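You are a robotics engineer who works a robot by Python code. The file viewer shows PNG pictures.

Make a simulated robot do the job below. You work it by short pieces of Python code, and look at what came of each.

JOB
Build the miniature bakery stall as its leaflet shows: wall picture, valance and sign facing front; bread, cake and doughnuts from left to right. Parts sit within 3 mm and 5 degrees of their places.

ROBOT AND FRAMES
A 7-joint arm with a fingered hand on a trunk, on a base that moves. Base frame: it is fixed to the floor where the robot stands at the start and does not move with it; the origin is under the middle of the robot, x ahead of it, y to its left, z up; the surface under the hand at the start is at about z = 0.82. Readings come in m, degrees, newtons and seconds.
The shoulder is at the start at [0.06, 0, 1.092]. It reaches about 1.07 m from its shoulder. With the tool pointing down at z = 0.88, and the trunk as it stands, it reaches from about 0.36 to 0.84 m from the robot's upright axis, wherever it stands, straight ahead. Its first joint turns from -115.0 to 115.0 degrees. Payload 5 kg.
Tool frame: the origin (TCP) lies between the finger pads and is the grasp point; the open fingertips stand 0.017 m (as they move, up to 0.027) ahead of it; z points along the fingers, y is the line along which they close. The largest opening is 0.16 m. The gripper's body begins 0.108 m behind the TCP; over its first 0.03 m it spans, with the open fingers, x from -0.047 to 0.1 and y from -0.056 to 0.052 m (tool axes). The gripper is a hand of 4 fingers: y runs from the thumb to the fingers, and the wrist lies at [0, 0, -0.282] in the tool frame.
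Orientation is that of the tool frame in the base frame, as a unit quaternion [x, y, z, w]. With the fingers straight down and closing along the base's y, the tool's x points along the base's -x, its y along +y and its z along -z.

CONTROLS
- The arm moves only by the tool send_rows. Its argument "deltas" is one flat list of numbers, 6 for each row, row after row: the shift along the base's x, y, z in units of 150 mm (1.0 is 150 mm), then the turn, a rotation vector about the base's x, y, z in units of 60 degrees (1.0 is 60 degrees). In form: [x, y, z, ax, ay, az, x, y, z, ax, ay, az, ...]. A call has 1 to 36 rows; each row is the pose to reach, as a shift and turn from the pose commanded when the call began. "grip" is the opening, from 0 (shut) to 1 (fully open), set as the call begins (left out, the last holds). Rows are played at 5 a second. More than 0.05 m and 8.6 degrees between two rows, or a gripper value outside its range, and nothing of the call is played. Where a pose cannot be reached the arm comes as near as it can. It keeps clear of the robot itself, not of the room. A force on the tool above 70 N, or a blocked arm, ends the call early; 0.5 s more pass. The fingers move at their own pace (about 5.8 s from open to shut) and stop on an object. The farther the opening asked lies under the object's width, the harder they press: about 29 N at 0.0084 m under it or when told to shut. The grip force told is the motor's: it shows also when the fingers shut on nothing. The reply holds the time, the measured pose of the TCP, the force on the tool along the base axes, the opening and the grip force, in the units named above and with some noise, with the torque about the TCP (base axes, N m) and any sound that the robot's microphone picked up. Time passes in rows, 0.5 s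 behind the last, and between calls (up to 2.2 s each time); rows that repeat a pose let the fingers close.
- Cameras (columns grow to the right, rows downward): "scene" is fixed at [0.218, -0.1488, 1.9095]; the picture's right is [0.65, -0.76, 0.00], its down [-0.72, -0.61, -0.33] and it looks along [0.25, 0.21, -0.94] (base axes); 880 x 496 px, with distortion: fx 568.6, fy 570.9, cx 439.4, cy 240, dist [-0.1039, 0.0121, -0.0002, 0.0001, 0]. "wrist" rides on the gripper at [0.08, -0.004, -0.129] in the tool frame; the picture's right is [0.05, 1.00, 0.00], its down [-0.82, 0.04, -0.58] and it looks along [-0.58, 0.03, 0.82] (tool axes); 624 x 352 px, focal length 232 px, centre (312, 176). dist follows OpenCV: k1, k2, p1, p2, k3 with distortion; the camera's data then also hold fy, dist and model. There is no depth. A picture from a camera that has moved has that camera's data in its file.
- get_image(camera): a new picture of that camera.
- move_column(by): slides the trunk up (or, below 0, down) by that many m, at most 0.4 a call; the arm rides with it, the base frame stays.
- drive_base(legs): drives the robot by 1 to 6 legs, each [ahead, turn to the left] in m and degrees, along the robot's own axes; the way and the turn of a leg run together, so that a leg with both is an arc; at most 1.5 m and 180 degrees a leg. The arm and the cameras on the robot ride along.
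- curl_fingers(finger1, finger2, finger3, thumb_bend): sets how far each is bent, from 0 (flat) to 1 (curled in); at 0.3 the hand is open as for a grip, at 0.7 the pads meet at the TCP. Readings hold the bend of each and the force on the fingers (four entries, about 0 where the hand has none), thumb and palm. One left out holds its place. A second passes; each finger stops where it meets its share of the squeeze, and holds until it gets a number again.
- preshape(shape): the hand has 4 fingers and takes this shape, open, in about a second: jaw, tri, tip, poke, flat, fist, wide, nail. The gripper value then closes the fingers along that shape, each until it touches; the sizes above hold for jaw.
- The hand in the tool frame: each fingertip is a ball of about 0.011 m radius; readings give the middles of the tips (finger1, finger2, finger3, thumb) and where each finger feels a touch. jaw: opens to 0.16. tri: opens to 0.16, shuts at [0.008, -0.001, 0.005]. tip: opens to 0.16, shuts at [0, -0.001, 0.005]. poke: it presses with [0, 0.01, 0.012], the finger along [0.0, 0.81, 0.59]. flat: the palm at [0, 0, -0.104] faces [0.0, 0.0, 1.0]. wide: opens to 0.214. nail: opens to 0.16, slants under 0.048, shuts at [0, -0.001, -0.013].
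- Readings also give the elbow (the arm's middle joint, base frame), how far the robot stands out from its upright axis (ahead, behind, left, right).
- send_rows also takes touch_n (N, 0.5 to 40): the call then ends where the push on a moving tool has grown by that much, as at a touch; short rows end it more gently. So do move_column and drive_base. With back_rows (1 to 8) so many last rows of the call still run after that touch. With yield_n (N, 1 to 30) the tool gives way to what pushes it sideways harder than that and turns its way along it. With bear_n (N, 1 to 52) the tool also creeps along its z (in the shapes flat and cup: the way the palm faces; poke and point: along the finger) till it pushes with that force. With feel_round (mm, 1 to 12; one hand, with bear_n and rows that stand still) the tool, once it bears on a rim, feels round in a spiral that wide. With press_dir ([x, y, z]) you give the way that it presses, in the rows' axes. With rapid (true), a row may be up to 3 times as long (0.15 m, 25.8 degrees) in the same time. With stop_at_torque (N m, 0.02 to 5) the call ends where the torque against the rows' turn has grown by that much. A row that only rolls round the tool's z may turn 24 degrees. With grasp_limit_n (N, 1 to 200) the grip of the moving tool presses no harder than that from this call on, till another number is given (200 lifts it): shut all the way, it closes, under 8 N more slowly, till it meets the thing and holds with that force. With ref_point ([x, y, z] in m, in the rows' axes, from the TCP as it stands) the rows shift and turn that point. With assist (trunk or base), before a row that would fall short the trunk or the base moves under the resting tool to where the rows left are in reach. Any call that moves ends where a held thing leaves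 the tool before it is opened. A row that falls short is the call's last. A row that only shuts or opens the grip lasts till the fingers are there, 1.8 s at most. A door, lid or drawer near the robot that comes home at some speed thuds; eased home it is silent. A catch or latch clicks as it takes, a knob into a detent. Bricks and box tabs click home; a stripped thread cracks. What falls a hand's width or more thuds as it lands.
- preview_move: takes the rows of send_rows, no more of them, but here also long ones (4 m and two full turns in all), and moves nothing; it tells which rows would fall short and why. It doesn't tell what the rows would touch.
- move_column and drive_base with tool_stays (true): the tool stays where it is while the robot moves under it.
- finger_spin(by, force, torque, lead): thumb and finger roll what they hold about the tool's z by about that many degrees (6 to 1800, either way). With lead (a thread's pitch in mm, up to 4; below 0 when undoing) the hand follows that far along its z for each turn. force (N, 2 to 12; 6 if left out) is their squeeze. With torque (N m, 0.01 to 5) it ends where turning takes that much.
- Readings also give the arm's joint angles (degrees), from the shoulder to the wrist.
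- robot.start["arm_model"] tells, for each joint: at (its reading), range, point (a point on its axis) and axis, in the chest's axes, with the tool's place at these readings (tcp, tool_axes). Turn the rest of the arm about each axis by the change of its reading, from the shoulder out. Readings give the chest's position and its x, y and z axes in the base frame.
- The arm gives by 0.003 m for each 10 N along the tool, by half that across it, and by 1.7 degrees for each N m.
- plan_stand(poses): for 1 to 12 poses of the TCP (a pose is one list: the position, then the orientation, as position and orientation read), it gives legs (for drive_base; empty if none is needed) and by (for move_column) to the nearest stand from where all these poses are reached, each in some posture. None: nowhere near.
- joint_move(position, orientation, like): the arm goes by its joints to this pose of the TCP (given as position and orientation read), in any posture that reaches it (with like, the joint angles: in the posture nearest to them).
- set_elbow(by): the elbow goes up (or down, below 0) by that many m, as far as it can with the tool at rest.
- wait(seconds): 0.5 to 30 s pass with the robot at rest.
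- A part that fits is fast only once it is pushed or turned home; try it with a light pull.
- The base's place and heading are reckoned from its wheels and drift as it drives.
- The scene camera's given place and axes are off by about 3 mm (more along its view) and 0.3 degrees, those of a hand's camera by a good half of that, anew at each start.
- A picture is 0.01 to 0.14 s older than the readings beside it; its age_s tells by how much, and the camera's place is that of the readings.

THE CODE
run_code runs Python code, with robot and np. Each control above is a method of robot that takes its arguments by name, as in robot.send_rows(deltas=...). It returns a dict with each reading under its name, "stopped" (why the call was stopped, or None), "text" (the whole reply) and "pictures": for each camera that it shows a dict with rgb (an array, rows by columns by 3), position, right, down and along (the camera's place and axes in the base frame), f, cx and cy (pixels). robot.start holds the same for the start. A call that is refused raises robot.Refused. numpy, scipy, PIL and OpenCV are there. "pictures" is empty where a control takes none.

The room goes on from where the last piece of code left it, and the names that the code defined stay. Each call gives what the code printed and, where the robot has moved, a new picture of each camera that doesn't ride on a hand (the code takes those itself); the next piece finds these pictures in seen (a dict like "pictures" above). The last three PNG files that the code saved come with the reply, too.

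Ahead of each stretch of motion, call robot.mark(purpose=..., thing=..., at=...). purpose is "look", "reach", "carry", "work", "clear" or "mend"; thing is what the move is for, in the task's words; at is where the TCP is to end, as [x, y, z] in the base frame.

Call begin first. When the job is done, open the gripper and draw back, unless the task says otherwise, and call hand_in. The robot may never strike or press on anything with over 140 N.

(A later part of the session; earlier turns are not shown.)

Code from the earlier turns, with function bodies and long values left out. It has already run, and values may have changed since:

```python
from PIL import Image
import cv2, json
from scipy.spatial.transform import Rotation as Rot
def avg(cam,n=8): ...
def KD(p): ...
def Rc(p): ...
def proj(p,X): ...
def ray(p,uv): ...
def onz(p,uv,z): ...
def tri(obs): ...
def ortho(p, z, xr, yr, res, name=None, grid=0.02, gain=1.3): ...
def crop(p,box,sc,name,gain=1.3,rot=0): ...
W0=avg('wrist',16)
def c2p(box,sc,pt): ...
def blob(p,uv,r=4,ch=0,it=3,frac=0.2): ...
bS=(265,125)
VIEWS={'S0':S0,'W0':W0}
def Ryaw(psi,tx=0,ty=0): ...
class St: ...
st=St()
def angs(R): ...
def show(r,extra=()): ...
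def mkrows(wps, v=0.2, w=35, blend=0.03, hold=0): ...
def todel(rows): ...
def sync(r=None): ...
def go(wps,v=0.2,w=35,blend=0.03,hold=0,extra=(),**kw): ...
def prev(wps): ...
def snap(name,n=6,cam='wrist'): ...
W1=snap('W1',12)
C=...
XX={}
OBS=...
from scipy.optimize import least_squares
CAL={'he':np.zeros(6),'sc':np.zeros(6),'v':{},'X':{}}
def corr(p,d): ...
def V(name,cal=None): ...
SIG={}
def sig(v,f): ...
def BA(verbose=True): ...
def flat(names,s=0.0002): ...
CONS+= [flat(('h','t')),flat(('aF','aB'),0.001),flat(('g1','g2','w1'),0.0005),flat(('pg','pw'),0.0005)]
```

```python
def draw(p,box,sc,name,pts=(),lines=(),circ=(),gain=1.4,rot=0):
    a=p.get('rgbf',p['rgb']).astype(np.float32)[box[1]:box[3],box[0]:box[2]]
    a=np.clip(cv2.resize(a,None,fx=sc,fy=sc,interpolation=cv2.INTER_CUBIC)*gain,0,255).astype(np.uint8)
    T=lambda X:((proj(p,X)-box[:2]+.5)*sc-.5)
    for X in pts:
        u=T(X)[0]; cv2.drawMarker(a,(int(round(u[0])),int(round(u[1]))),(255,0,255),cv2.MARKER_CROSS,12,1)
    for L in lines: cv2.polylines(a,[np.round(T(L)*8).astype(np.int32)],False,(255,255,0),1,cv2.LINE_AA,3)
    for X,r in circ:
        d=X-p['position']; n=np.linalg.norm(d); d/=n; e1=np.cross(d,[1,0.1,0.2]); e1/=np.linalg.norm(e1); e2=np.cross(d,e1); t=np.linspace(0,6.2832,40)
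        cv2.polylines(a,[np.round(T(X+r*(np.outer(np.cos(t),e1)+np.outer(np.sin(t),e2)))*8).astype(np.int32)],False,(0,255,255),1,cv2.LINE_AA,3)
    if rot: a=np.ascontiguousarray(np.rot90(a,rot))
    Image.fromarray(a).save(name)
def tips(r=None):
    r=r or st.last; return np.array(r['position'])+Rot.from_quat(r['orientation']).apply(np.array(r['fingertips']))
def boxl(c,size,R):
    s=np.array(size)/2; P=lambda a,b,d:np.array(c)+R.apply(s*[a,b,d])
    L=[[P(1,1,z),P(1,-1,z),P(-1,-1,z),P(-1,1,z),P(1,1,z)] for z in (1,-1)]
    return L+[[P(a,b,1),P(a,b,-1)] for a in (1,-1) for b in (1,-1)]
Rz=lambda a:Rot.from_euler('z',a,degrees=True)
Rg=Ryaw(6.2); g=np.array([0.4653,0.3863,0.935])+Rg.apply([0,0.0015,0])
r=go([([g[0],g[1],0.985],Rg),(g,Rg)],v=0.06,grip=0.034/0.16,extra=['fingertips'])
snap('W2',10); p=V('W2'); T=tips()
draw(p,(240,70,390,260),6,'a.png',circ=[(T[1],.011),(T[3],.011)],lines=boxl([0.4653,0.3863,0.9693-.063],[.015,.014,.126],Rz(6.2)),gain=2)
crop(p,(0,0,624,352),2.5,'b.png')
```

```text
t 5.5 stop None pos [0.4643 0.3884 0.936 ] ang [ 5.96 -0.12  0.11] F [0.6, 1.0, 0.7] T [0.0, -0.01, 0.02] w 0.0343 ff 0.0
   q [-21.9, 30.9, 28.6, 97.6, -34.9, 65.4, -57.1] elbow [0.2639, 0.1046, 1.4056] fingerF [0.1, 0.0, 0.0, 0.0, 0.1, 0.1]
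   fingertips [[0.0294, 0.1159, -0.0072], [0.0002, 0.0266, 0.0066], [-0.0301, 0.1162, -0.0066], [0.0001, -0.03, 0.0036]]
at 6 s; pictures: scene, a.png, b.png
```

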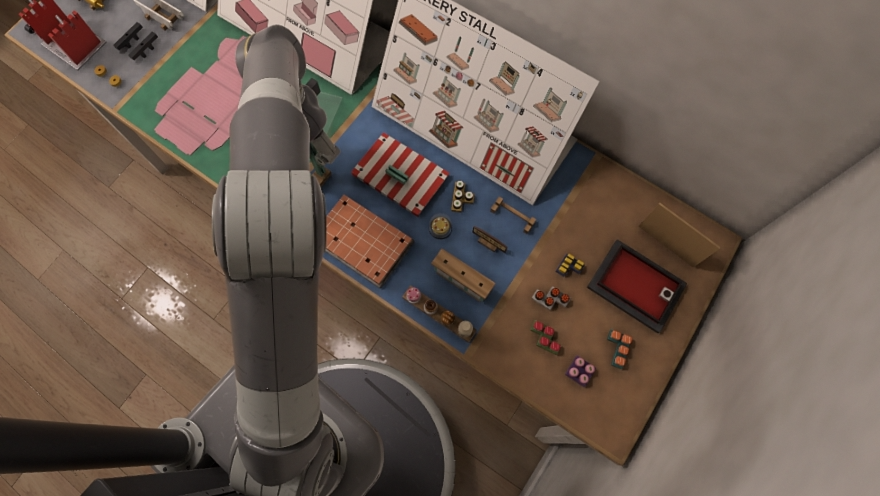

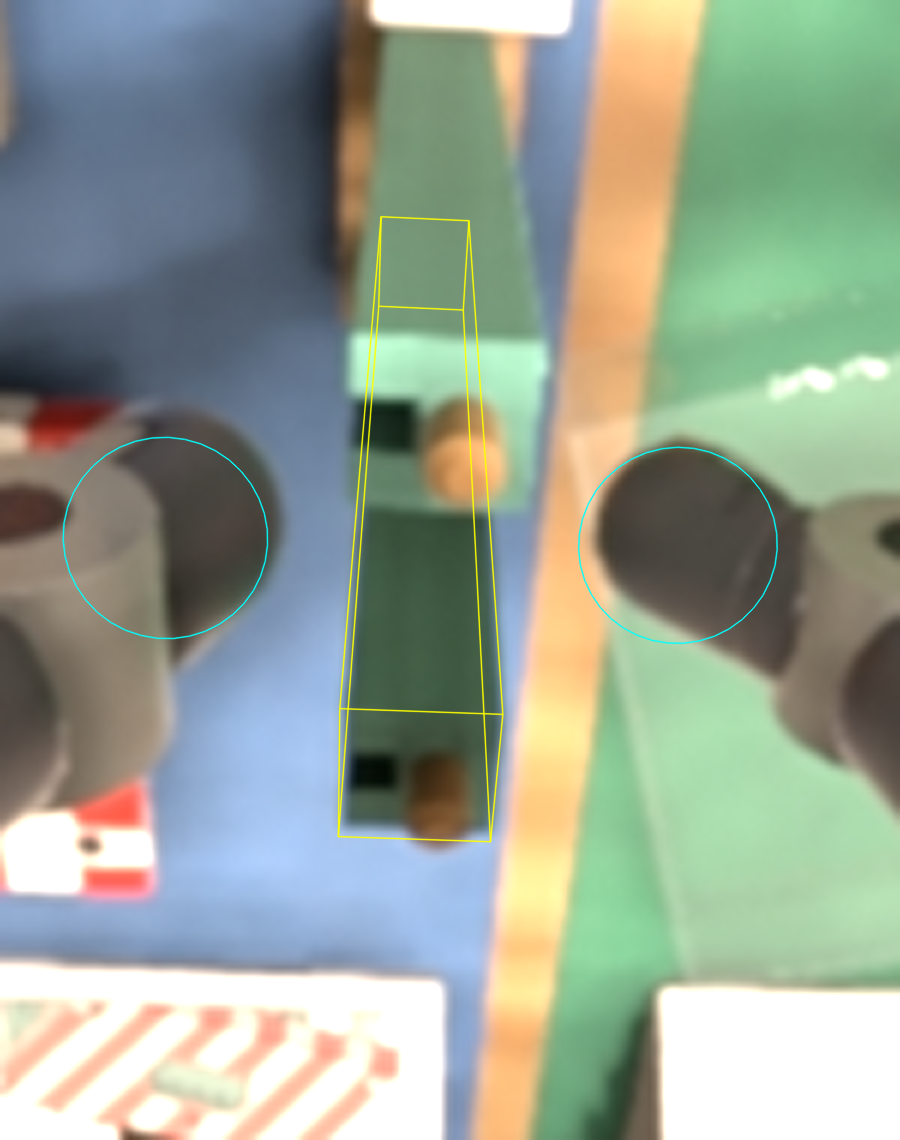

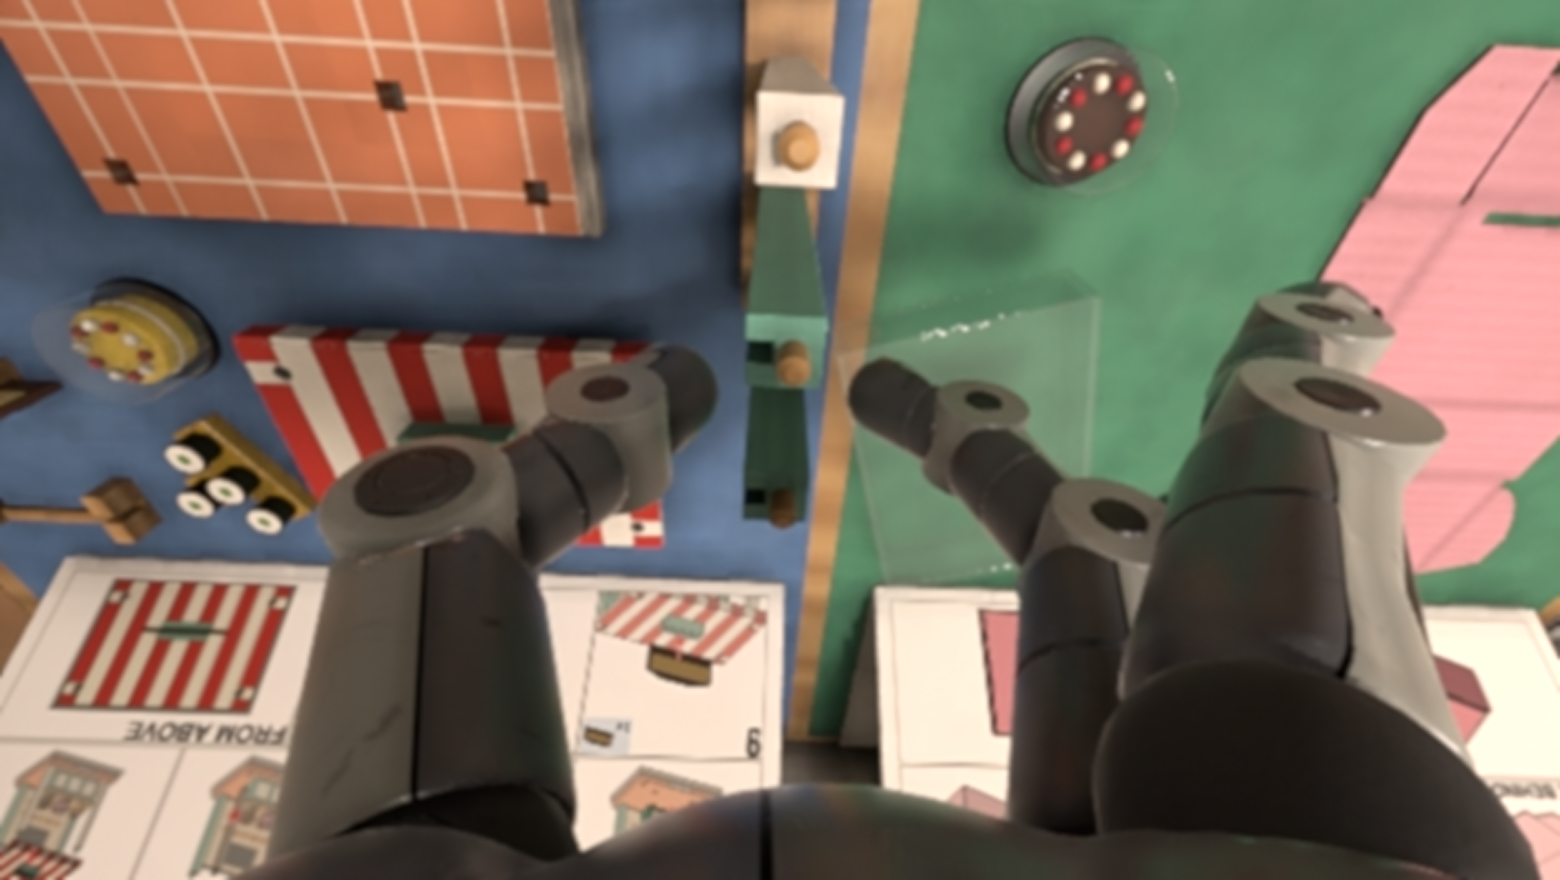

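```python
def add(view,box,sc,d):
    global OBS
    for k,uv in d.items():
        OBS=[o for o in OBS if not(o[0]==view and o[1]==k)]
        OBS.append((view,k,np.array(c2p(box,sc,uv))))
def addblob(view,k,r,uv=None,ch=0):
    global OBS
    u0=proj(V(view),CAL['X'][k])[0] if uv is None else np.array(uv)
    u=blob(VIEWS[view],u0,r,ch); OBS=[o for o in OBS if not(o[0]==view and o[1]==k)]; OBS.append((view,k,u)); print(view,k,np.round(u,2),'off',np.round(u-u0,2))
for k,r in [('hBL',9),('hBR',10),('hS',10),('aBL',4)]: addblob('W2',k,r)
add('W2',(240,70),6,{'g2a':(347,332),'g2b':(549,339),'g2c':(527,512),'g2d':(347,505),'g1d':(346,822),'g1c':(490,829)})
add('W2',(0,0),2.5,{'w1a':(756,90),'w1b':(844,95),'w1c':(835,188),'w1d':(754,184)})
TIPOBS=[('W2',T[1].copy(),np.array(c2p((240,70),6,(680,520)))),('W2',T[3].copy(),np.array(c2p((240,70),6,(168,522))))]
import inspect
CONS2=[lambda c:np.concatenate([(proj(V(v,c),X)[0]-u)/[1.5,0.8] for v,X,u in TIPOBS])]
def BA(verbose=True):
    from collections import Counter
    cnt=Counter(f for v,f,u in OBS); fs=sorted(f for f in cnt if cnt[f]>=2); ob=[o for o in OBS if o[1] in fs]
    vs=sorted({v for v,f,u in ob if v[0]=='W'}); allv=sorted({v for v,f,u in ob})
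    X0=[CAL['X'][f] if f in CAL['X'] else tri([(V(v),u) for v,g,u in ob if g==f])[0] for f in fs]
    x0=np.r_[CAL['he'],CAL['sc'],np.ravel([CAL['v'].get(v,np.zeros(6)) for v in vs]),np.ravel(X0)]
    by={v:([fs.index(f) for vv,f,u in ob if vv==v],np.array([u for vv,f,u in ob if vv==v]),np.array([sig(vv,f) for vv,f,u in ob if vv==v])) for v in allv}
    def un(x):
        XA=x[12+6*len(vs):].reshape(-1,3)
        return {'he':x[:6],'sc':x[6:12],'v':{v:x[12+6*i:18+6*i] for i,v in enumerate(vs)},'X':dict(zip(fs,XA)),'XA':XA}
    def res(x):
        c=un(x); r=[c['he']/np.r_[[.0018]*3,[.003]*3],c['sc']/np.r_[.003,.003,.005,[.0055]*3]]
        for v in vs: r.append(c['v'][v]/np.r_[[.0003]*3,[.001]*3])
        for v in allv:
            i,u,s=by[v]; r.append(((proj(V(v,c),c['XA'][i])-u)/s[:,None]).ravel())
        for f in CONS: r.append(np.atleast_1d(f(c['X'])))
        for f in CONS2: r.append(np.atleast_1d(f(c)))
        return np.concatenate(r)
    s=least_squares(res,x0,loss='soft_l1',f_scale=2,x_scale=1e-3,max_nfev=15); CAL.update(un(s.x))
    sd=np.sqrt(np.diag(np.linalg.pinv(s.jac.T@s.jac))); CAL['sd']=un(sd)
    print('cost',round(s.cost,1),'n',len(s.fun)-len(x0),'he mm/mrad',np.round(CAL['he']*1e3,1),'+-',np.round(sd[:6]*1e3,1),'sc',np.round(CAL['sc']*1e3,1))
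    for f in fs:
        if verbose is True or (verbose and f.startswith(tuple(verbose))): print(f,CAL['X'][f],np.round(CAL['sd']['X'][f]*1e3,1),' '.join('%s:%.1f'%(v,np.linalg.norm(proj(V(v),CAL['X'][f])[0]-u)) for v,g,u in ob if g==f))
BA(['h','g1','g2'])
for g_ in ['g1','g2','w1']: print(g_,np.mean([CAL['X'][g_+c] for c in 'abcd'],0))
print({k:np.round(v*1e3,1) for k,v in CAL['v'].items()}); print(T, st.p)
```

```text
W2 hBL [214.32  76.74] off [ 0.87 -0.59]
W2 hBR [48.04 68.43] off [ 1.26 -0.81]
W2 hS [155.74  37.89] off [ 1.06 -0.57]
W2 aBL [254.43 210.31] off [-0.06  0.18]
cost 20.6 n 92 he mm/mrad [ 0.6  1.8  1.  -1.8 -1.   0.1] +- [0.8 0.6 1.6 1.9 2.1 2.4] sc [ 1.5 -1.  -7.   4.8  3.2  3.3]
g1a [0.4613 0.3791 0.9683] [1.1 0.8 1.7] W1:0.4 W0:0.6
g1b [0.4598 0.3929 0.9683] [1.1 0.8 1.7] W1:0.3 W0:0.4
g1c [0.4742 0.3943 0.9683] [1.2 0.7 1.7] W1:0.3 W0:0.1 W2:0.2
g1d [0.4755 0.3808 0.9682] [1.1 0.7 1.7] W1:0.0 W0:0.3 W2:0.1
g2a [0.4272 0.3751 0.9684] [1.  0.7 1.7] W1:0.1 W0:0.5 W2:0.2
g2b [0.4256 0.3898 0.9683] [1.  0.7 1.7] W1:0.2 W0:0.2 W2:0.1
g2c [0.4403 0.3911 0.9682] [1.  0.7 1.7] W1:0.2 W0:0.3 W2:0.0
g2d [0.4419 0.3768 0.9682] [1.  0.7 1.7] W1:0.2 W0:0.2 W2:0.2
hBL [0.4473 0.2964 0.8426] [1.  0.7 1.9] S0:0.1 W0:0.1 W1:0.1 W2:0.1
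hBR [0.4627 0.1527 0.8426] [1.2 1.  1.9] S0:0.0 W0:0.0 W1:0.0 W2:0.1
hCR [0.3876 0.1769 0.8427] [1.1 0.9 1.9] S0:0.0 W0:0.0
hS [0.4239 0.2515 0.8427] [1.  0.8 1.9] S0:0.1 W0:0.1 W1:0.0 W2:0.0
g1 [0.4677 0.3868 0.9683]
g2 [0.4337 0.3832 0.9683]
w1 [0.3993 0.3798 0.9682]
{'W0': array([-0.1,  0.1,  0.2, -0.3,  0. ,  0.5]), 'W1': array([ 0.2, -0.3, -0. ,  0.2,  0.2,  0.2]), 'W2': array([-0.1,  0.2, -0.1, -0.1, -0.4, -0.7])}
[[0.423  0.5006 0.9435]
 [0.4613 0.4148 0.9295]
 [0.4822 0.5071 0.9428]
 [0.4673 0.3586 0.9323]] [0.4651 0.3878 0.935 ]
at 6 s; pictures: none, as the robot has not moved
```

```python
def rel(d,dR=None,**kw):
    return go([(st.p+np.array(d),(dR*st.R) if dR is not None else st.R)],**kw)
def grip(g,n=1,**kw):
    r=robot.send_rows(deltas=[0.]*6*n,grip=g/0.16,**kw); show(r,['fingertips']); return r
rel([0.003,0.0002,0],v=0.02)
r=grip(0,1,grasp_limit_n=15); print(r['text'])
snap('W3',10); p=V('W3'); T=tips()
draw(p,(240,70,390,260),6,'a.png',circ=[(T[1],.0095),(T[3],.0125)],lines=boxl([0.4677,0.3868,0.9683-.063],[.015,.014,.126],Rz(6.2)),gain=2)
```

```text
t 6.6 stop None pos [0.4679 0.3878 0.9356] ang [ 5.96 -0.11 -0.01] F [0.1, 0.1, -0.6] T [0.01, -0.03, -0.02] w 0.0343 ff 0.0
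   q [-21.8, 31.3, 28.5, 97.0, -35.0, 65.7, -57.4] elbow [0.2668, 0.1059, 1.4023] fingerF [0.0, 0.0, 0.0, 0.0, 0.1, 0.0]
t 8.5 stop None pos [0.4678 0.3879 0.9356] ang [ 5.96 -0.23 -0.01] F [-0.1, 0.7, 0.5] T [0.01, 0.02, -0.01] w 0.0123 ff 15.2
   q [-21.8, 31.3, 28.5, 97.0, -35.0, 65.6, -57.4] elbow [0.2668, 0.1059, 1.4023] fingerF [0.0, 12.3, 0.1, 0.0, 12.3, 0.0]
   fingertips [[0.0289, 0.1096, -0.0047], [0.0003, 0.0126, 0.0054], [-0.0301, 0.11, -0.0035], [0.0005, -0.0184, 0.0035]]
t: 8.5
position: [0.4678, 0.3879, 0.9356]
orientation: [-0.052, 0.999, 0.002, 0.0]
force: [-0.1, 0.7, 0.5]
mean force: [0.04, 0.31, -0.04]
wrist_torque: [0.01, 0.02, -0.01]
gripper_width: 0.0123
finger_force: 15.2
shape: tip
bend: [0.14, 0.69, 0.14, 0.66]
finger forces: [0.0, 12.3, 0.1, 0.0, 12.3, 0.0]
fingertips: [[0.0289, 0.1096, -0.0047], [0.0003, 0.0126, 0.0054], [-0.0301, 0.11, -0.0035], [0.0005, -0.0184, 0.0035]]
touch: [-, [-0.0006, 0.0049, 0.0053], -, [0.0001, -0.0073, 0.0031]]
joint angles: [-21.8, 31.3, 28.5, 97.0, -35.0, 65.6, -57.4]
elbow: [0.2668, 0.1059, 1.4023]
joints allow a turn about the tool's z of: [340.0, -130.0]
trunk travel left (down, up): [-0.701, 0.289]
robot x, y, heading: [0.002, 0.0006, -0.1]
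stands out: [0.534, 0.302, 0.516, 0.345]
chest position: [0.0006, 0.0007, 1.0938]
chest axes: [[1.0, 0.0, -0.0001], [0.0, 1.0, -0.0002], [0.0001, 0.0002, 1.0]]
at 8 s; pictures: scene, a.png
```

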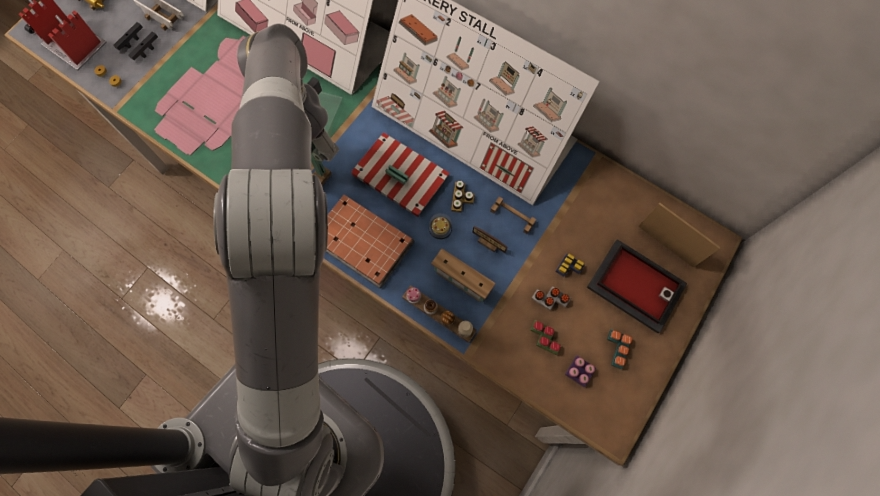

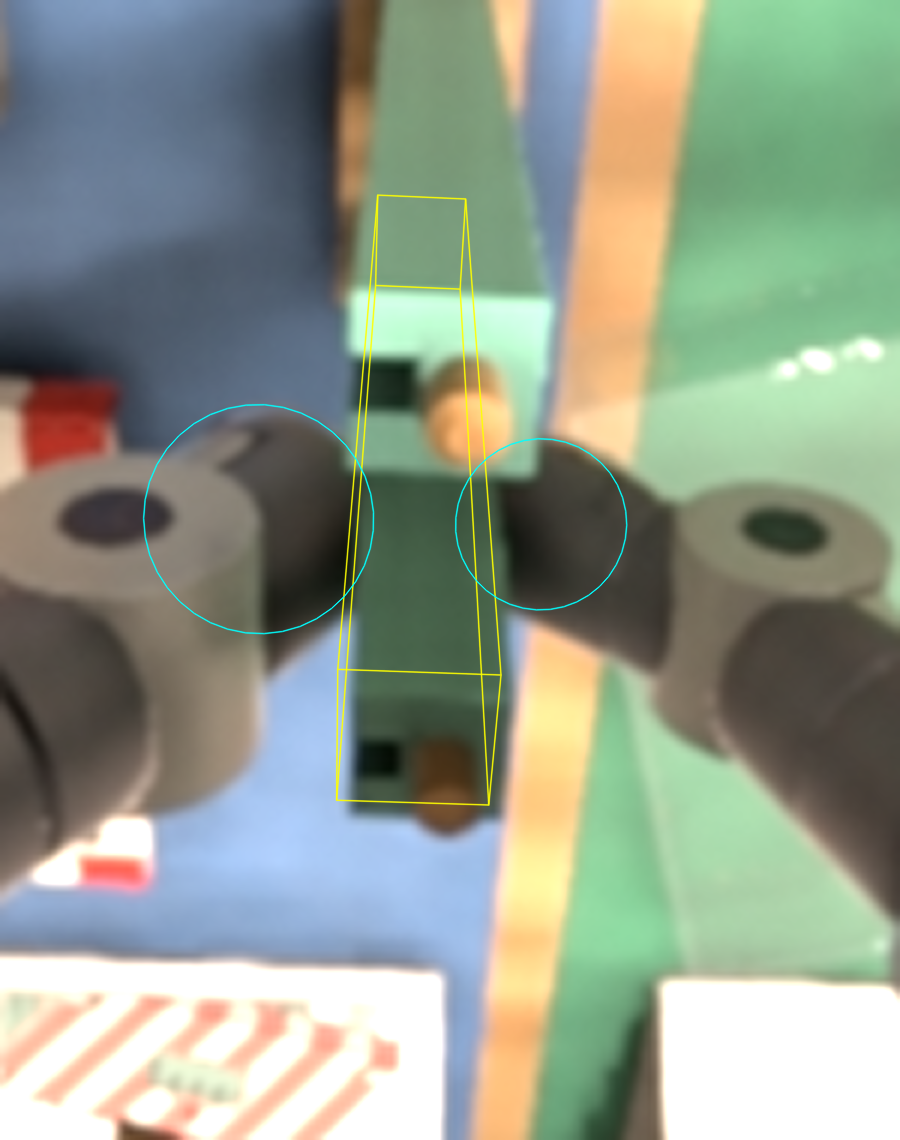

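```python
robot.mark(purpose='carry',thing='left back post (green)',at=[0.447,0.2975,0.94])
r=rel([0,0,0.04],v=0.04,extra=['fingertips','touch'])
snap('W4',10); p=V('W4'); T=tips()
draw(p,(240,60,390,250),6,'a.png',lines=boxl([0.4677,0.3868,0.9683-.063+.04],[.015,.014,.126],Rz(6.2)),gain=2)
snap('S4',6,'scene'); crop(VIEWS['S4'],(280,90,400,230),7,'b.png',1.6)
```

```text
t 10.2 stop None pos [0.4672 0.3871 0.975 ] ang [ 5.96 -0.11 -0.01] F [-0.4, -1.0, -0.9] T [0.0, 0.05, -0.02] w 0.0114 ff 15.0
   q [-21.3, 28.3, 29.2, 95.0, -34.9, 71.2, -60.6] elbow [0.2528, 0.0959, 1.4181] fingerF [0.1, 12.0, 0.0, 0.1, 12.3, 0.0]
   fingertips [[0.0294, 0.0954, 0.0044], [0.0002, 0.013, 0.0065], [-0.0301, 0.0945, 0.0045], [0.0005, -0.0184, 0.0035]]
   touch [None, [0.0005, 0.0063, 0.005], None, [0.0001, -0.0073, 0.0036]]
at 10 s; pictures: scene, a.png, b.png
```

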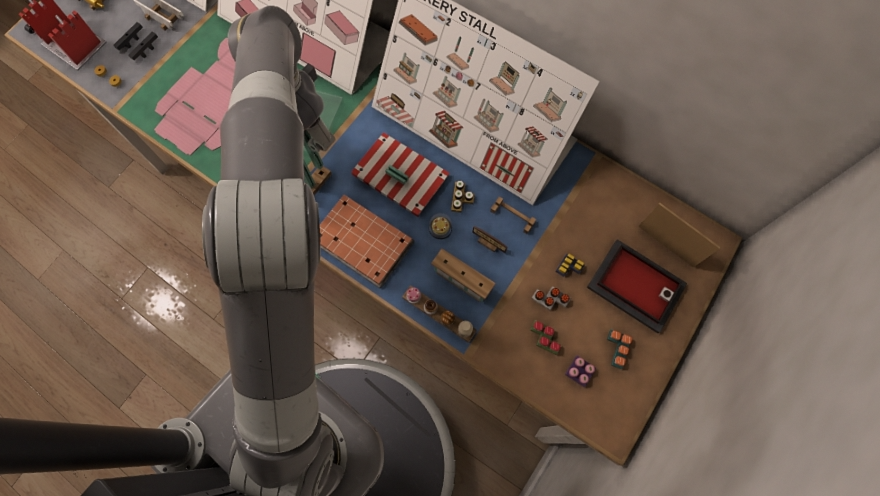

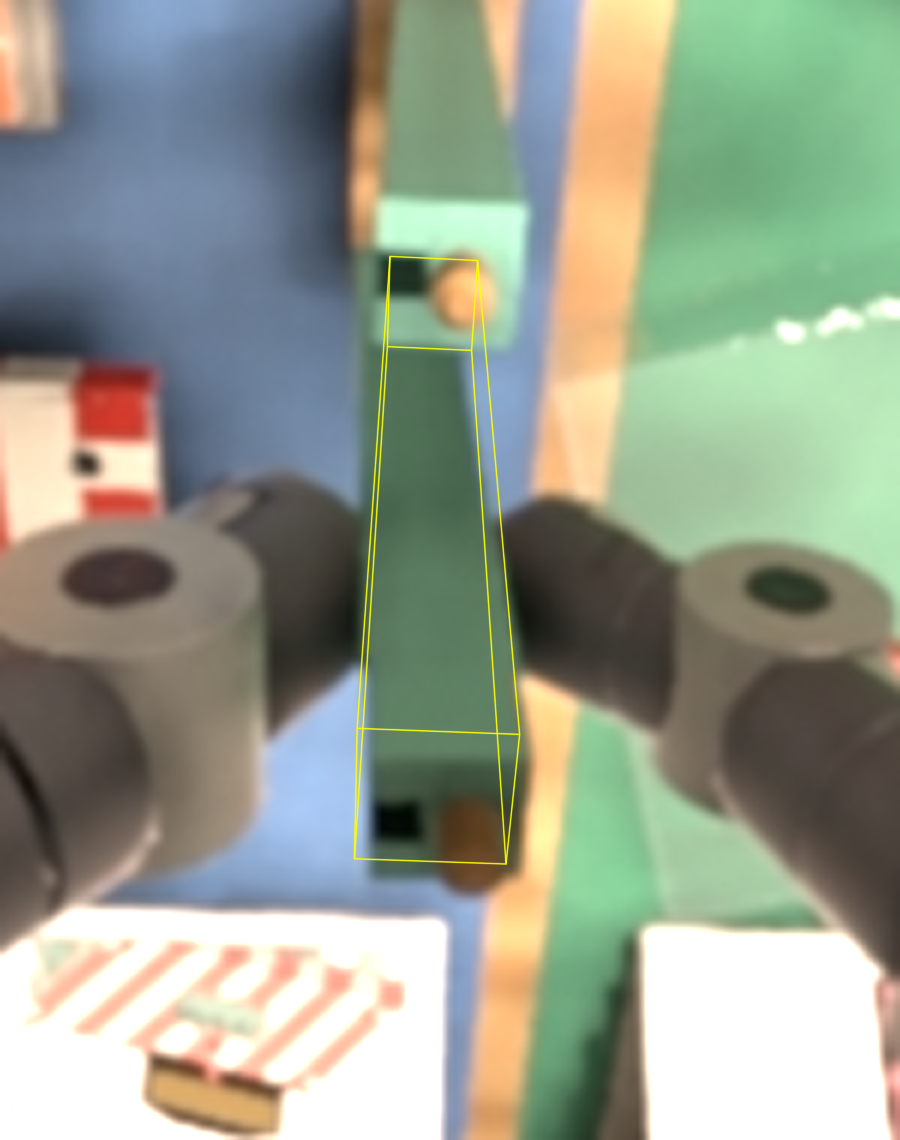

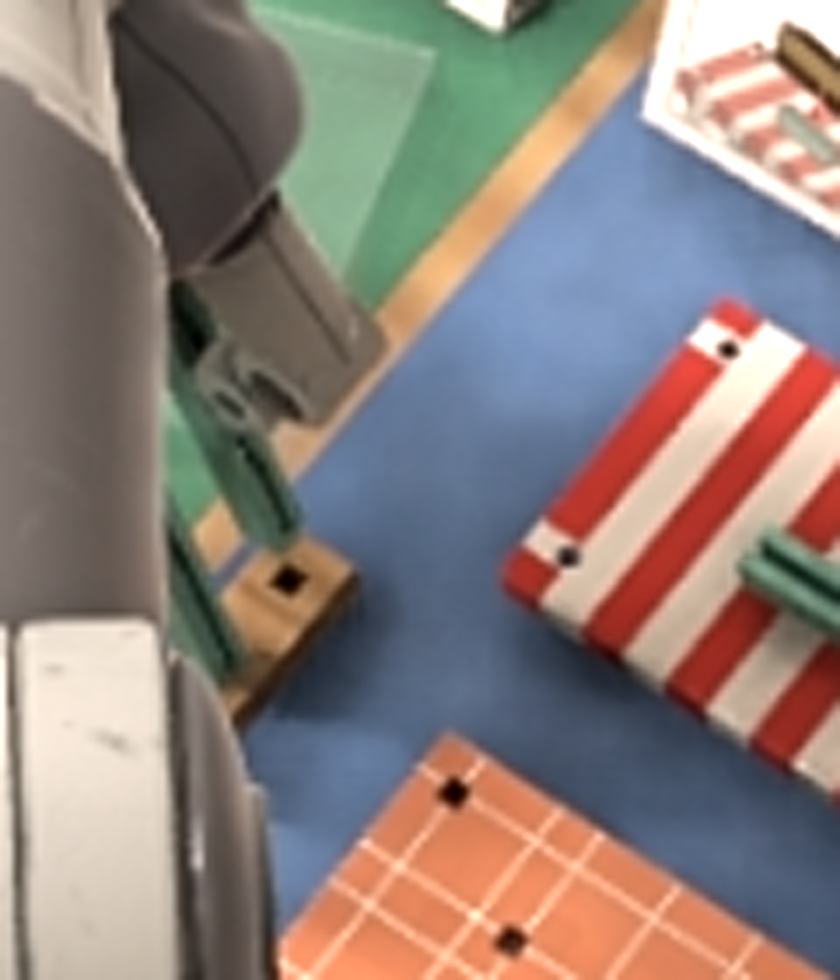

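```python
r=go([([0.467,0.35,0.977],Ryaw(6.2,-1)),([0.4468,0.2972,0.968],Ryaw(6.2,-2.5))],v=0.08,extra=['fingertips','touch'])
snap('W5',12); p=V('W5'); T=tips()
draw(p,(260,60,370,230),7,'a.png',pts=[CAL['X']['hBL']],gain=1.8)
snap('S5',10,'scene'); crop(VIEWS['S5'],(300,130,390,230),10,'b.png',1.6)
crop(p,(0,0,624,352),2.5,'c.png')
```

```text
t 12.0 stop None pos [0.446  0.2984 0.9682] ang [ 6.08 -2.87 -0.04] F [-0.8, 0.7, -0.5] T [0.01, -0.01, 0.01] w 0.0113 ff 14.7
   q [-9.5, 17.7, 30.9, 111.4, -24.9, 60.8, -68.1] elbow [0.2044, 0.0428, 1.4513] fingerF [0.0, 12.1, 0.0, 0.0, 12.3, 0.0]
   fingertips [[0.0294, 0.0954, 0.0044], [0.0002, 0.013, 0.0065], [-0.0301, 0.0945, 0.0045], [0.0005, -0.0184, 0.0035]]
   touch [None, [0.0009, 0.0058, 0.0053], None, [-0.0001, -0.0074, 0.0039]]
at 12 s; pictures: scene, a.png, b.png, c.png
```

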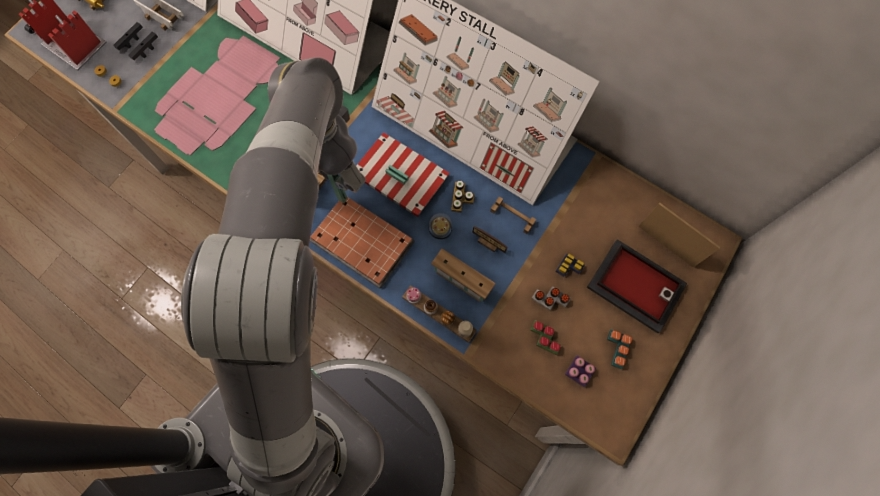

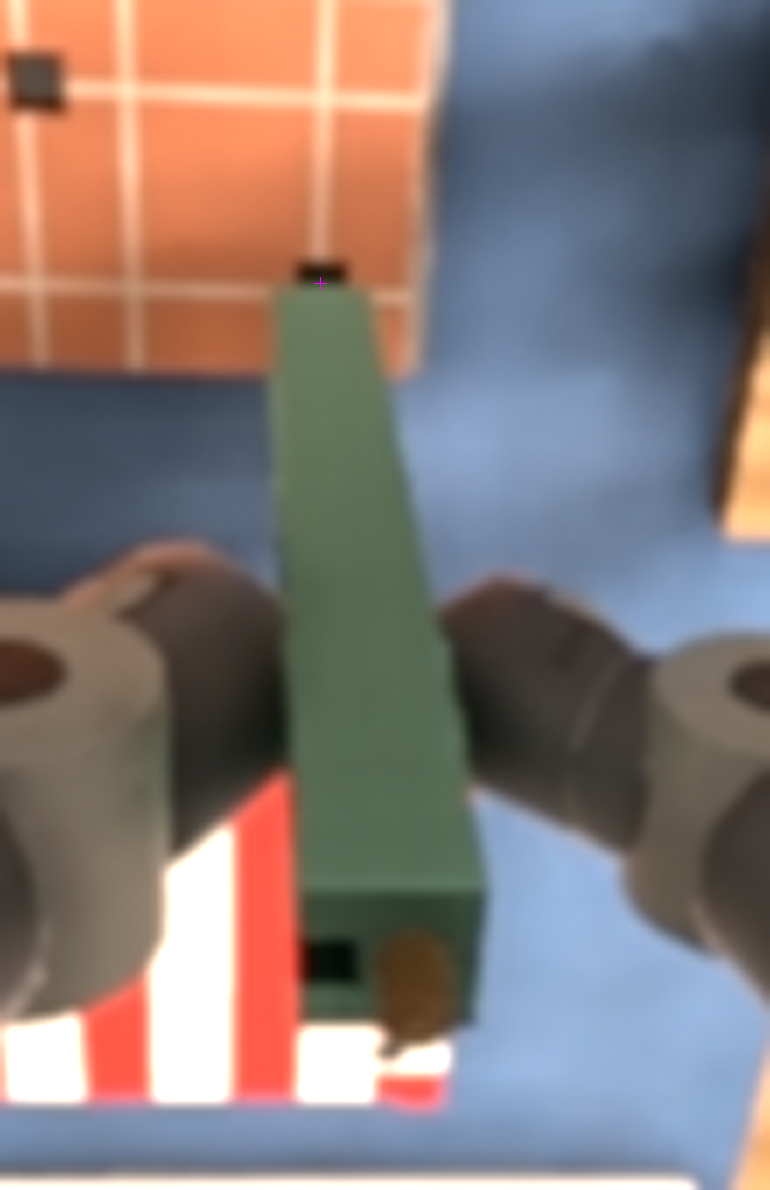

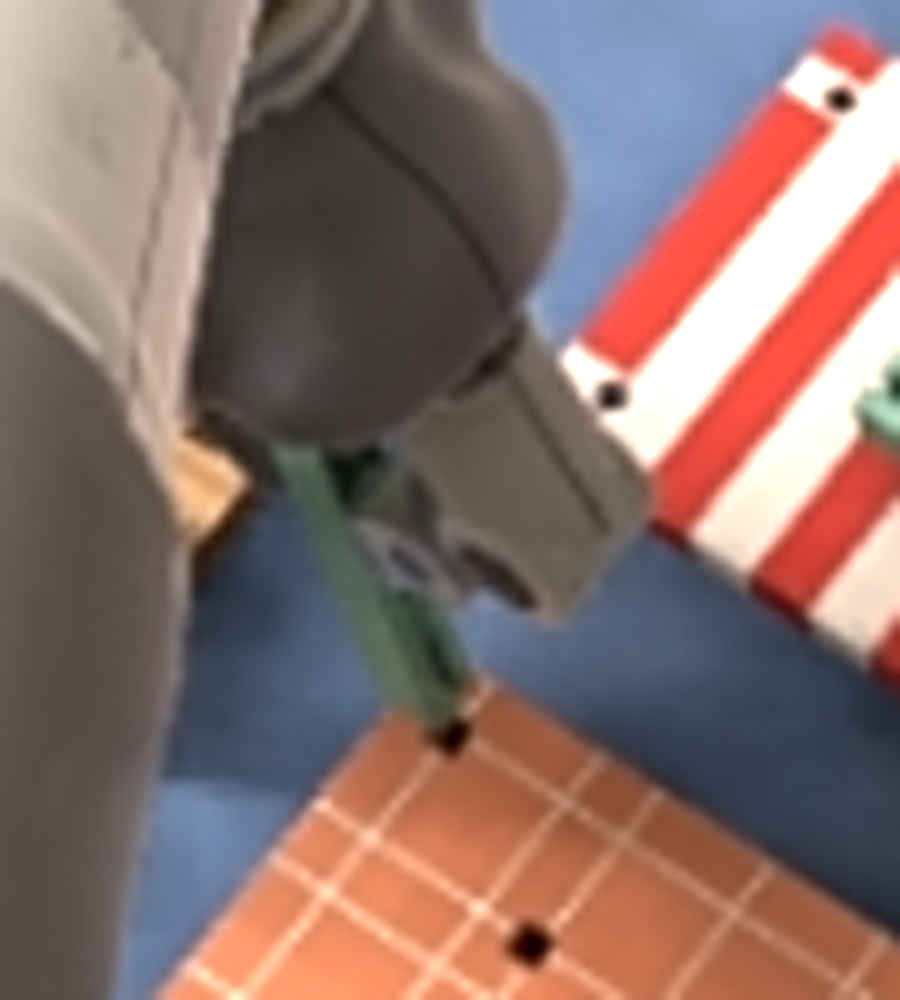

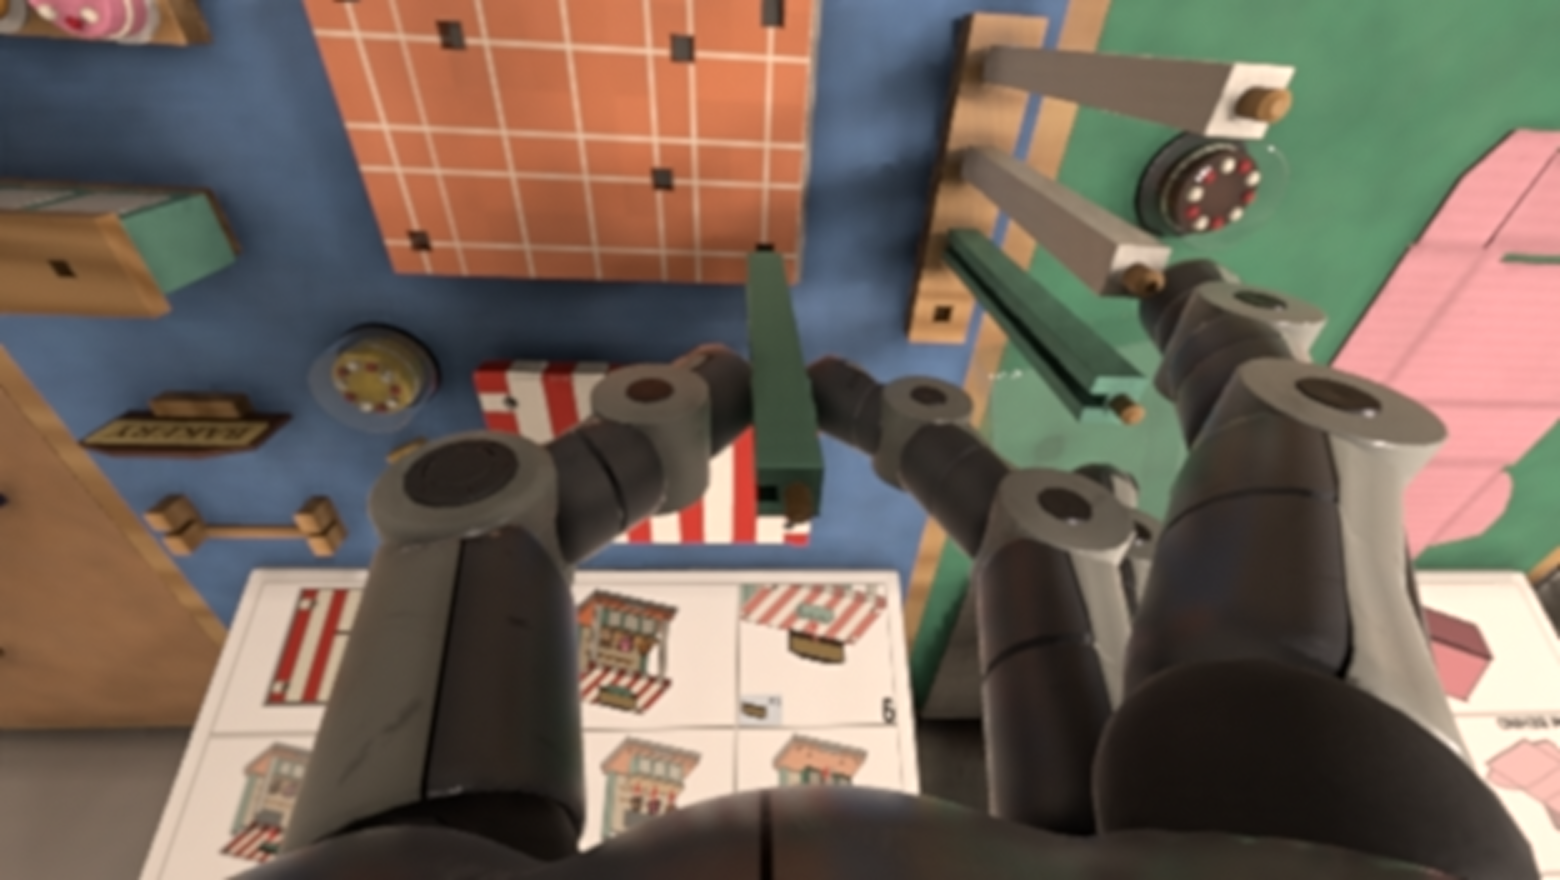

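```python
for k,r in [('hBR',8),('hS',8),('hCR',9)]: addblob('W5',k,r)
addblob('W5','hCL',9,c2p((0,0),2.5,(682,48)));addblob('W5','aFR',4)
BA(['h'])
p=V('W5'); print(T)
cg={g_:np.mean([CAL['X'][g_+c] for c in 'abcd'],0) for g_ in ['g1','g2','w1']}
L=[]
for g_ in ['g2','w1']: L+=boxl(cg[g_]-[0,0,.063],[.014,.014,.126],Rz(6.2))
draw(p,(350,0,560,220),6,'a.png',lines=L,circ=[(T[0],.0095),(T[2],.0095)],gain=1.8)
```

```text
W5 hBR [167.56  96.04] off [0.07 1.04]
W5 hS [264.63  71.41] off [0.16 0.91]
W5 hCR [180.04  13.57] off [0.02 0.59]
W5 hCL [272.49  18.88] off [-0.01 -0.02]
W5 aFR [203.81 160.43] off [-0.07  0.76]
cost 23.6 n 102 he mm/mrad [ 0.6  1.5  0.8 -1.9 -1.1 -1. ] +- [0.8 0.6 1.6 1.9 2.  2.2] sc [ 1.3 -1.4 -6.   5.   3.1  2.3]
hBL [0.4471 0.2965 0.8437] [1.  0.7 1.7] S0:0.1 W0:0.1 W1:0.1 W2:0.1
hBR [0.4627 0.1531 0.8437] [1.1 0.9 1.7] S0:0.0 W0:0.1 W1:0.0 W2:0.1 W5:0.1
hCL [0.3788 0.2568 0.8438] [1.  0.8 1.7] S0:0.1 W5:0.0
hCR [0.3875 0.1771 0.8437] [1.  0.9 1.7] S0:0.0 W0:0.1 W5:0.1
hS [0.4238 0.2517 0.8437] [1.  0.7 1.7] S0:0.0 W0:0.1 W1:0.1 W2:0.0 W5:0.1
[[0.4067 0.3903 0.9686]
 [0.4444 0.3116 0.9624]
 [0.4659 0.3957 0.9685]
 [0.4474 0.2802 0.9638]]
at 12 s; pictures: a.png
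```

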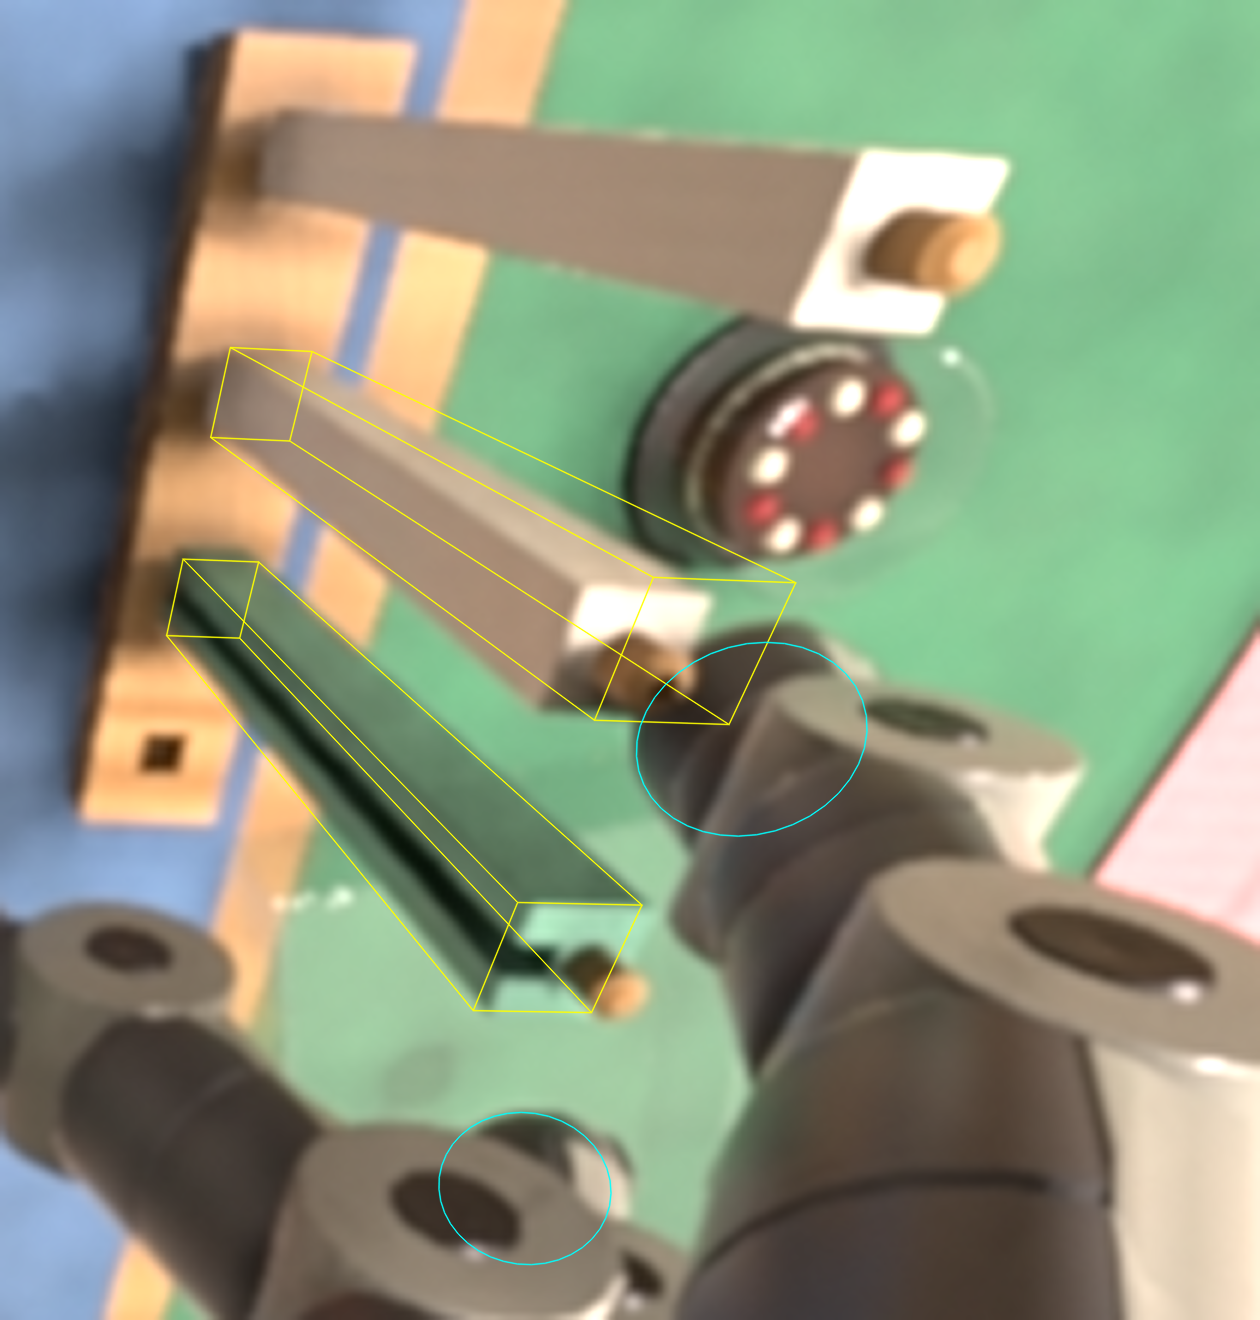

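```python
def intool(view,uv,x):
    p=V(view); R=Rot.from_quat(VIEWS[view]['quat']); o=R.inv().apply(p['position']-VIEWS[view]['tcp']); d=R.inv().apply(ray(p,uv)[0])
    return o+d*(x-o[0])/d[0]
for nm,v,uv,x in [('f2 PIP .69','W5',(1065,502),.012),('edge','W5',(1134,520),.012),('f2 DIP','W5',(928,396),.011),('f2 PIP .6','W1',(1130,517),.012),('f1 PIP .28','W5',(1338,395),.042),('edge','W5',(1445,425),.042),('f1 DIP','W5',(1262,299),.041),('f1 PIP 0','W1',(1388,408),.042),('f1 DIP 0','W1',(1388,327),.041),
   ('th PIP','W5',(462,472),.016),('edge','W5',(370,500),.016),('th DIP','W5',(650,390),.014),('th PIP .58','W1',(385,486),.016)]:
    print(nm,intool(v,c2p((0,0),2.5,uv),x))
```

```text
f2 PIP .69 [ 0.012   0.0503 -0.0489]
edge [ 0.012  0.061 -0.053]
f2 DIP [ 0.011   0.033  -0.0117]
f2 PIP .6 [ 0.012   0.061  -0.0529]
f1 PIP .28 [ 0.042   0.0746 -0.0588]
edge [ 0.042   0.0836 -0.0656]
f1 DIP [ 0.041   0.0916 -0.0192]
f1 PIP 0 [ 0.042   0.0789 -0.0629]
f1 DIP 0 [ 0.041   0.1073 -0.0316]
th PIP [ 0.016  -0.0554 -0.0524]
edge [ 0.016  -0.0662 -0.0602]
th DIP [ 0.014  -0.0301 -0.0198]
th PIP .58 [ 0.016  -0.0646 -0.0571]
at 12 s; pictures: none, as the robot has not moved
```

```python
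addblob('W5','rk1',8,c2p((350,0),6,(162,753))); addblob('S4','rk1',4,c2p((280,90),7,(289,580))); SIG['rk1']=0.2
addblob('W5','hFL',9,c2p((0,0),2.5,(772,10))); OBS.pop()
BA(['rk'])
W5w2=[c2p((350,0),6,u) for u in [(860,150),(1011,157),(933,334),(790,322)]]
print('w2',onz(V('W5'),W5w2,0.9692), onz(V('W5'),W5w2,0.9692).mean(0))
def fitbox(views,model,x0,prior=None):
    # views: list of (name,[(modelpoint,uv)]); pose = position + rotvec in base
    def res(x):
        R=Rot.from_rotvec(x[3:6]); r=[]
        for v,obs in views:
            r.append((proj(V(v),x[:3]+R.apply([o[0] for o in obs]))-[o[1] for o in obs]).ravel()/0.3)
        if prior: r.append(prior(x))
        return np.concatenate(r)
    s=least_squares(res,x0,x_scale=1e-3); print('res px',np.round(s.fun*0.3,1)); return s.x
a,b,Lp=0.007,0.007,0.126
o=lambda u:c2p((260,60),7,u)
obs=[((-a,-b,0),o((277,286))),((-a,b,0),o((368,290))),((-a,-b,Lp),o((301,889))),((-a,b,Lp),o((487,888))),((a,-b,Lp),o((301,1018))),((a,b,Lp),o((476,1021)))]
x=fitbox([('W5',obs)],None,np.r_[0.447,0.297,0.875,0,0,0.1],lambda x:[(x[2]-(0.843+0.033))/0.001]); print(x[:3],np.degrees(x[3:]))
robot.mark(purpose='carry',thing='right back post (green)',at=[0.463,0.153,0.94])
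hBR=CAL['X']['hBR']
wps=[(st.p+[0,0.006,0.035],st.R),([0.455,0.22,1.003],Ryaw(-84,-2.5)),([0.4627,0.153,0.99],Ryaw(-150,-2.5)),([0.4632,0.1525,0.968],Ryaw(-173.8,-2.5))]
prev(wps)
r=go(wps,v=0.05,w=40,extra=['fingertips','touch'])
snap('W6',12); p=V('W6'); T=tips()
draw(p,(260,60,370,230),7,'a.png',pts=[CAL['X']['hBR']],gain=1.8)
snap('S6',10,'scene'); crop(VIEWS['S6'],(340,150,450,260),9,'b.png',1.6)
crop(p,(0,0,624,352),2.5,'c.png')
```

```text
W5 rk1 [376.57 125.28] off [-0.01  0.2 ]
S4 rk1 [320.82 172.3 ] off [-0.04 -0.13]
W5 hFL [308.84   4.74] off [0.34 1.04]
cost 23.6 n 103 he mm/mrad [ 0.6  1.5  0.8 -2.  -1.  -1. ] +- [0.8 0.6 1.6 1.9 2.  2.2] sc [ 1.2 -1.4 -6.   4.9  3.1  2.2]
rk1 [0.4673 0.3871 0.8346] [1.6 1.8 4. ] W5:0.0 S4:0.0
w2 [[0.3593 0.3704 0.9692]
 [0.3578 0.383  0.9692]
 [0.3703 0.3849 0.9692]
 [0.3713 0.372  0.9692]] [0.3647 0.3776 0.9692]
res px [-0.8  0.2  0.9 -0.2  0.2 -0.1  0.2 -0.2 -0.2  0.6 -0.3 -0.3 -0.4]
[0.4443 0.2953 0.8746] [-1.1479  1.9559  7.0014]
every row is in reach
fingertips at the last pose, as now bent (base frame): [[0.503, 0.061, 0.969], [0.464, 0.139, 0.963], [0.443, 0.054, 0.969], [0.461, 0.17, 0.965]]
t 18.0 stop None pos [0.4621 0.1525 0.9683] ang [-173.69   -2.75   -0.15] F [0.3, 0.4, -0.6] T [-0.03, 0.02, 0.0] w 0.0113 ff 14.7
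   q [-15.8, 9.8, 7.1, 119.3, -21.2, 60.7, 93.3] elbow [0.1569, 0.0351, 1.4657] fingerF [0.0, 12.1, 0.0, 0.1, 12.2, 0.1]
   fingertips [[0.0294, 0.0954, 0.0044], [0.0002, 0.013, 0.0065], [-0.0301, 0.0945, 0.0045], [0.0005, -0.0184, 0.0035]]
   touch [None, [0.0, 0.0058, 0.0041], None, [0.0001, -0.0075, 0.0043]]
at 18 s; pictures: scene, a.png, b.png, c.png
```

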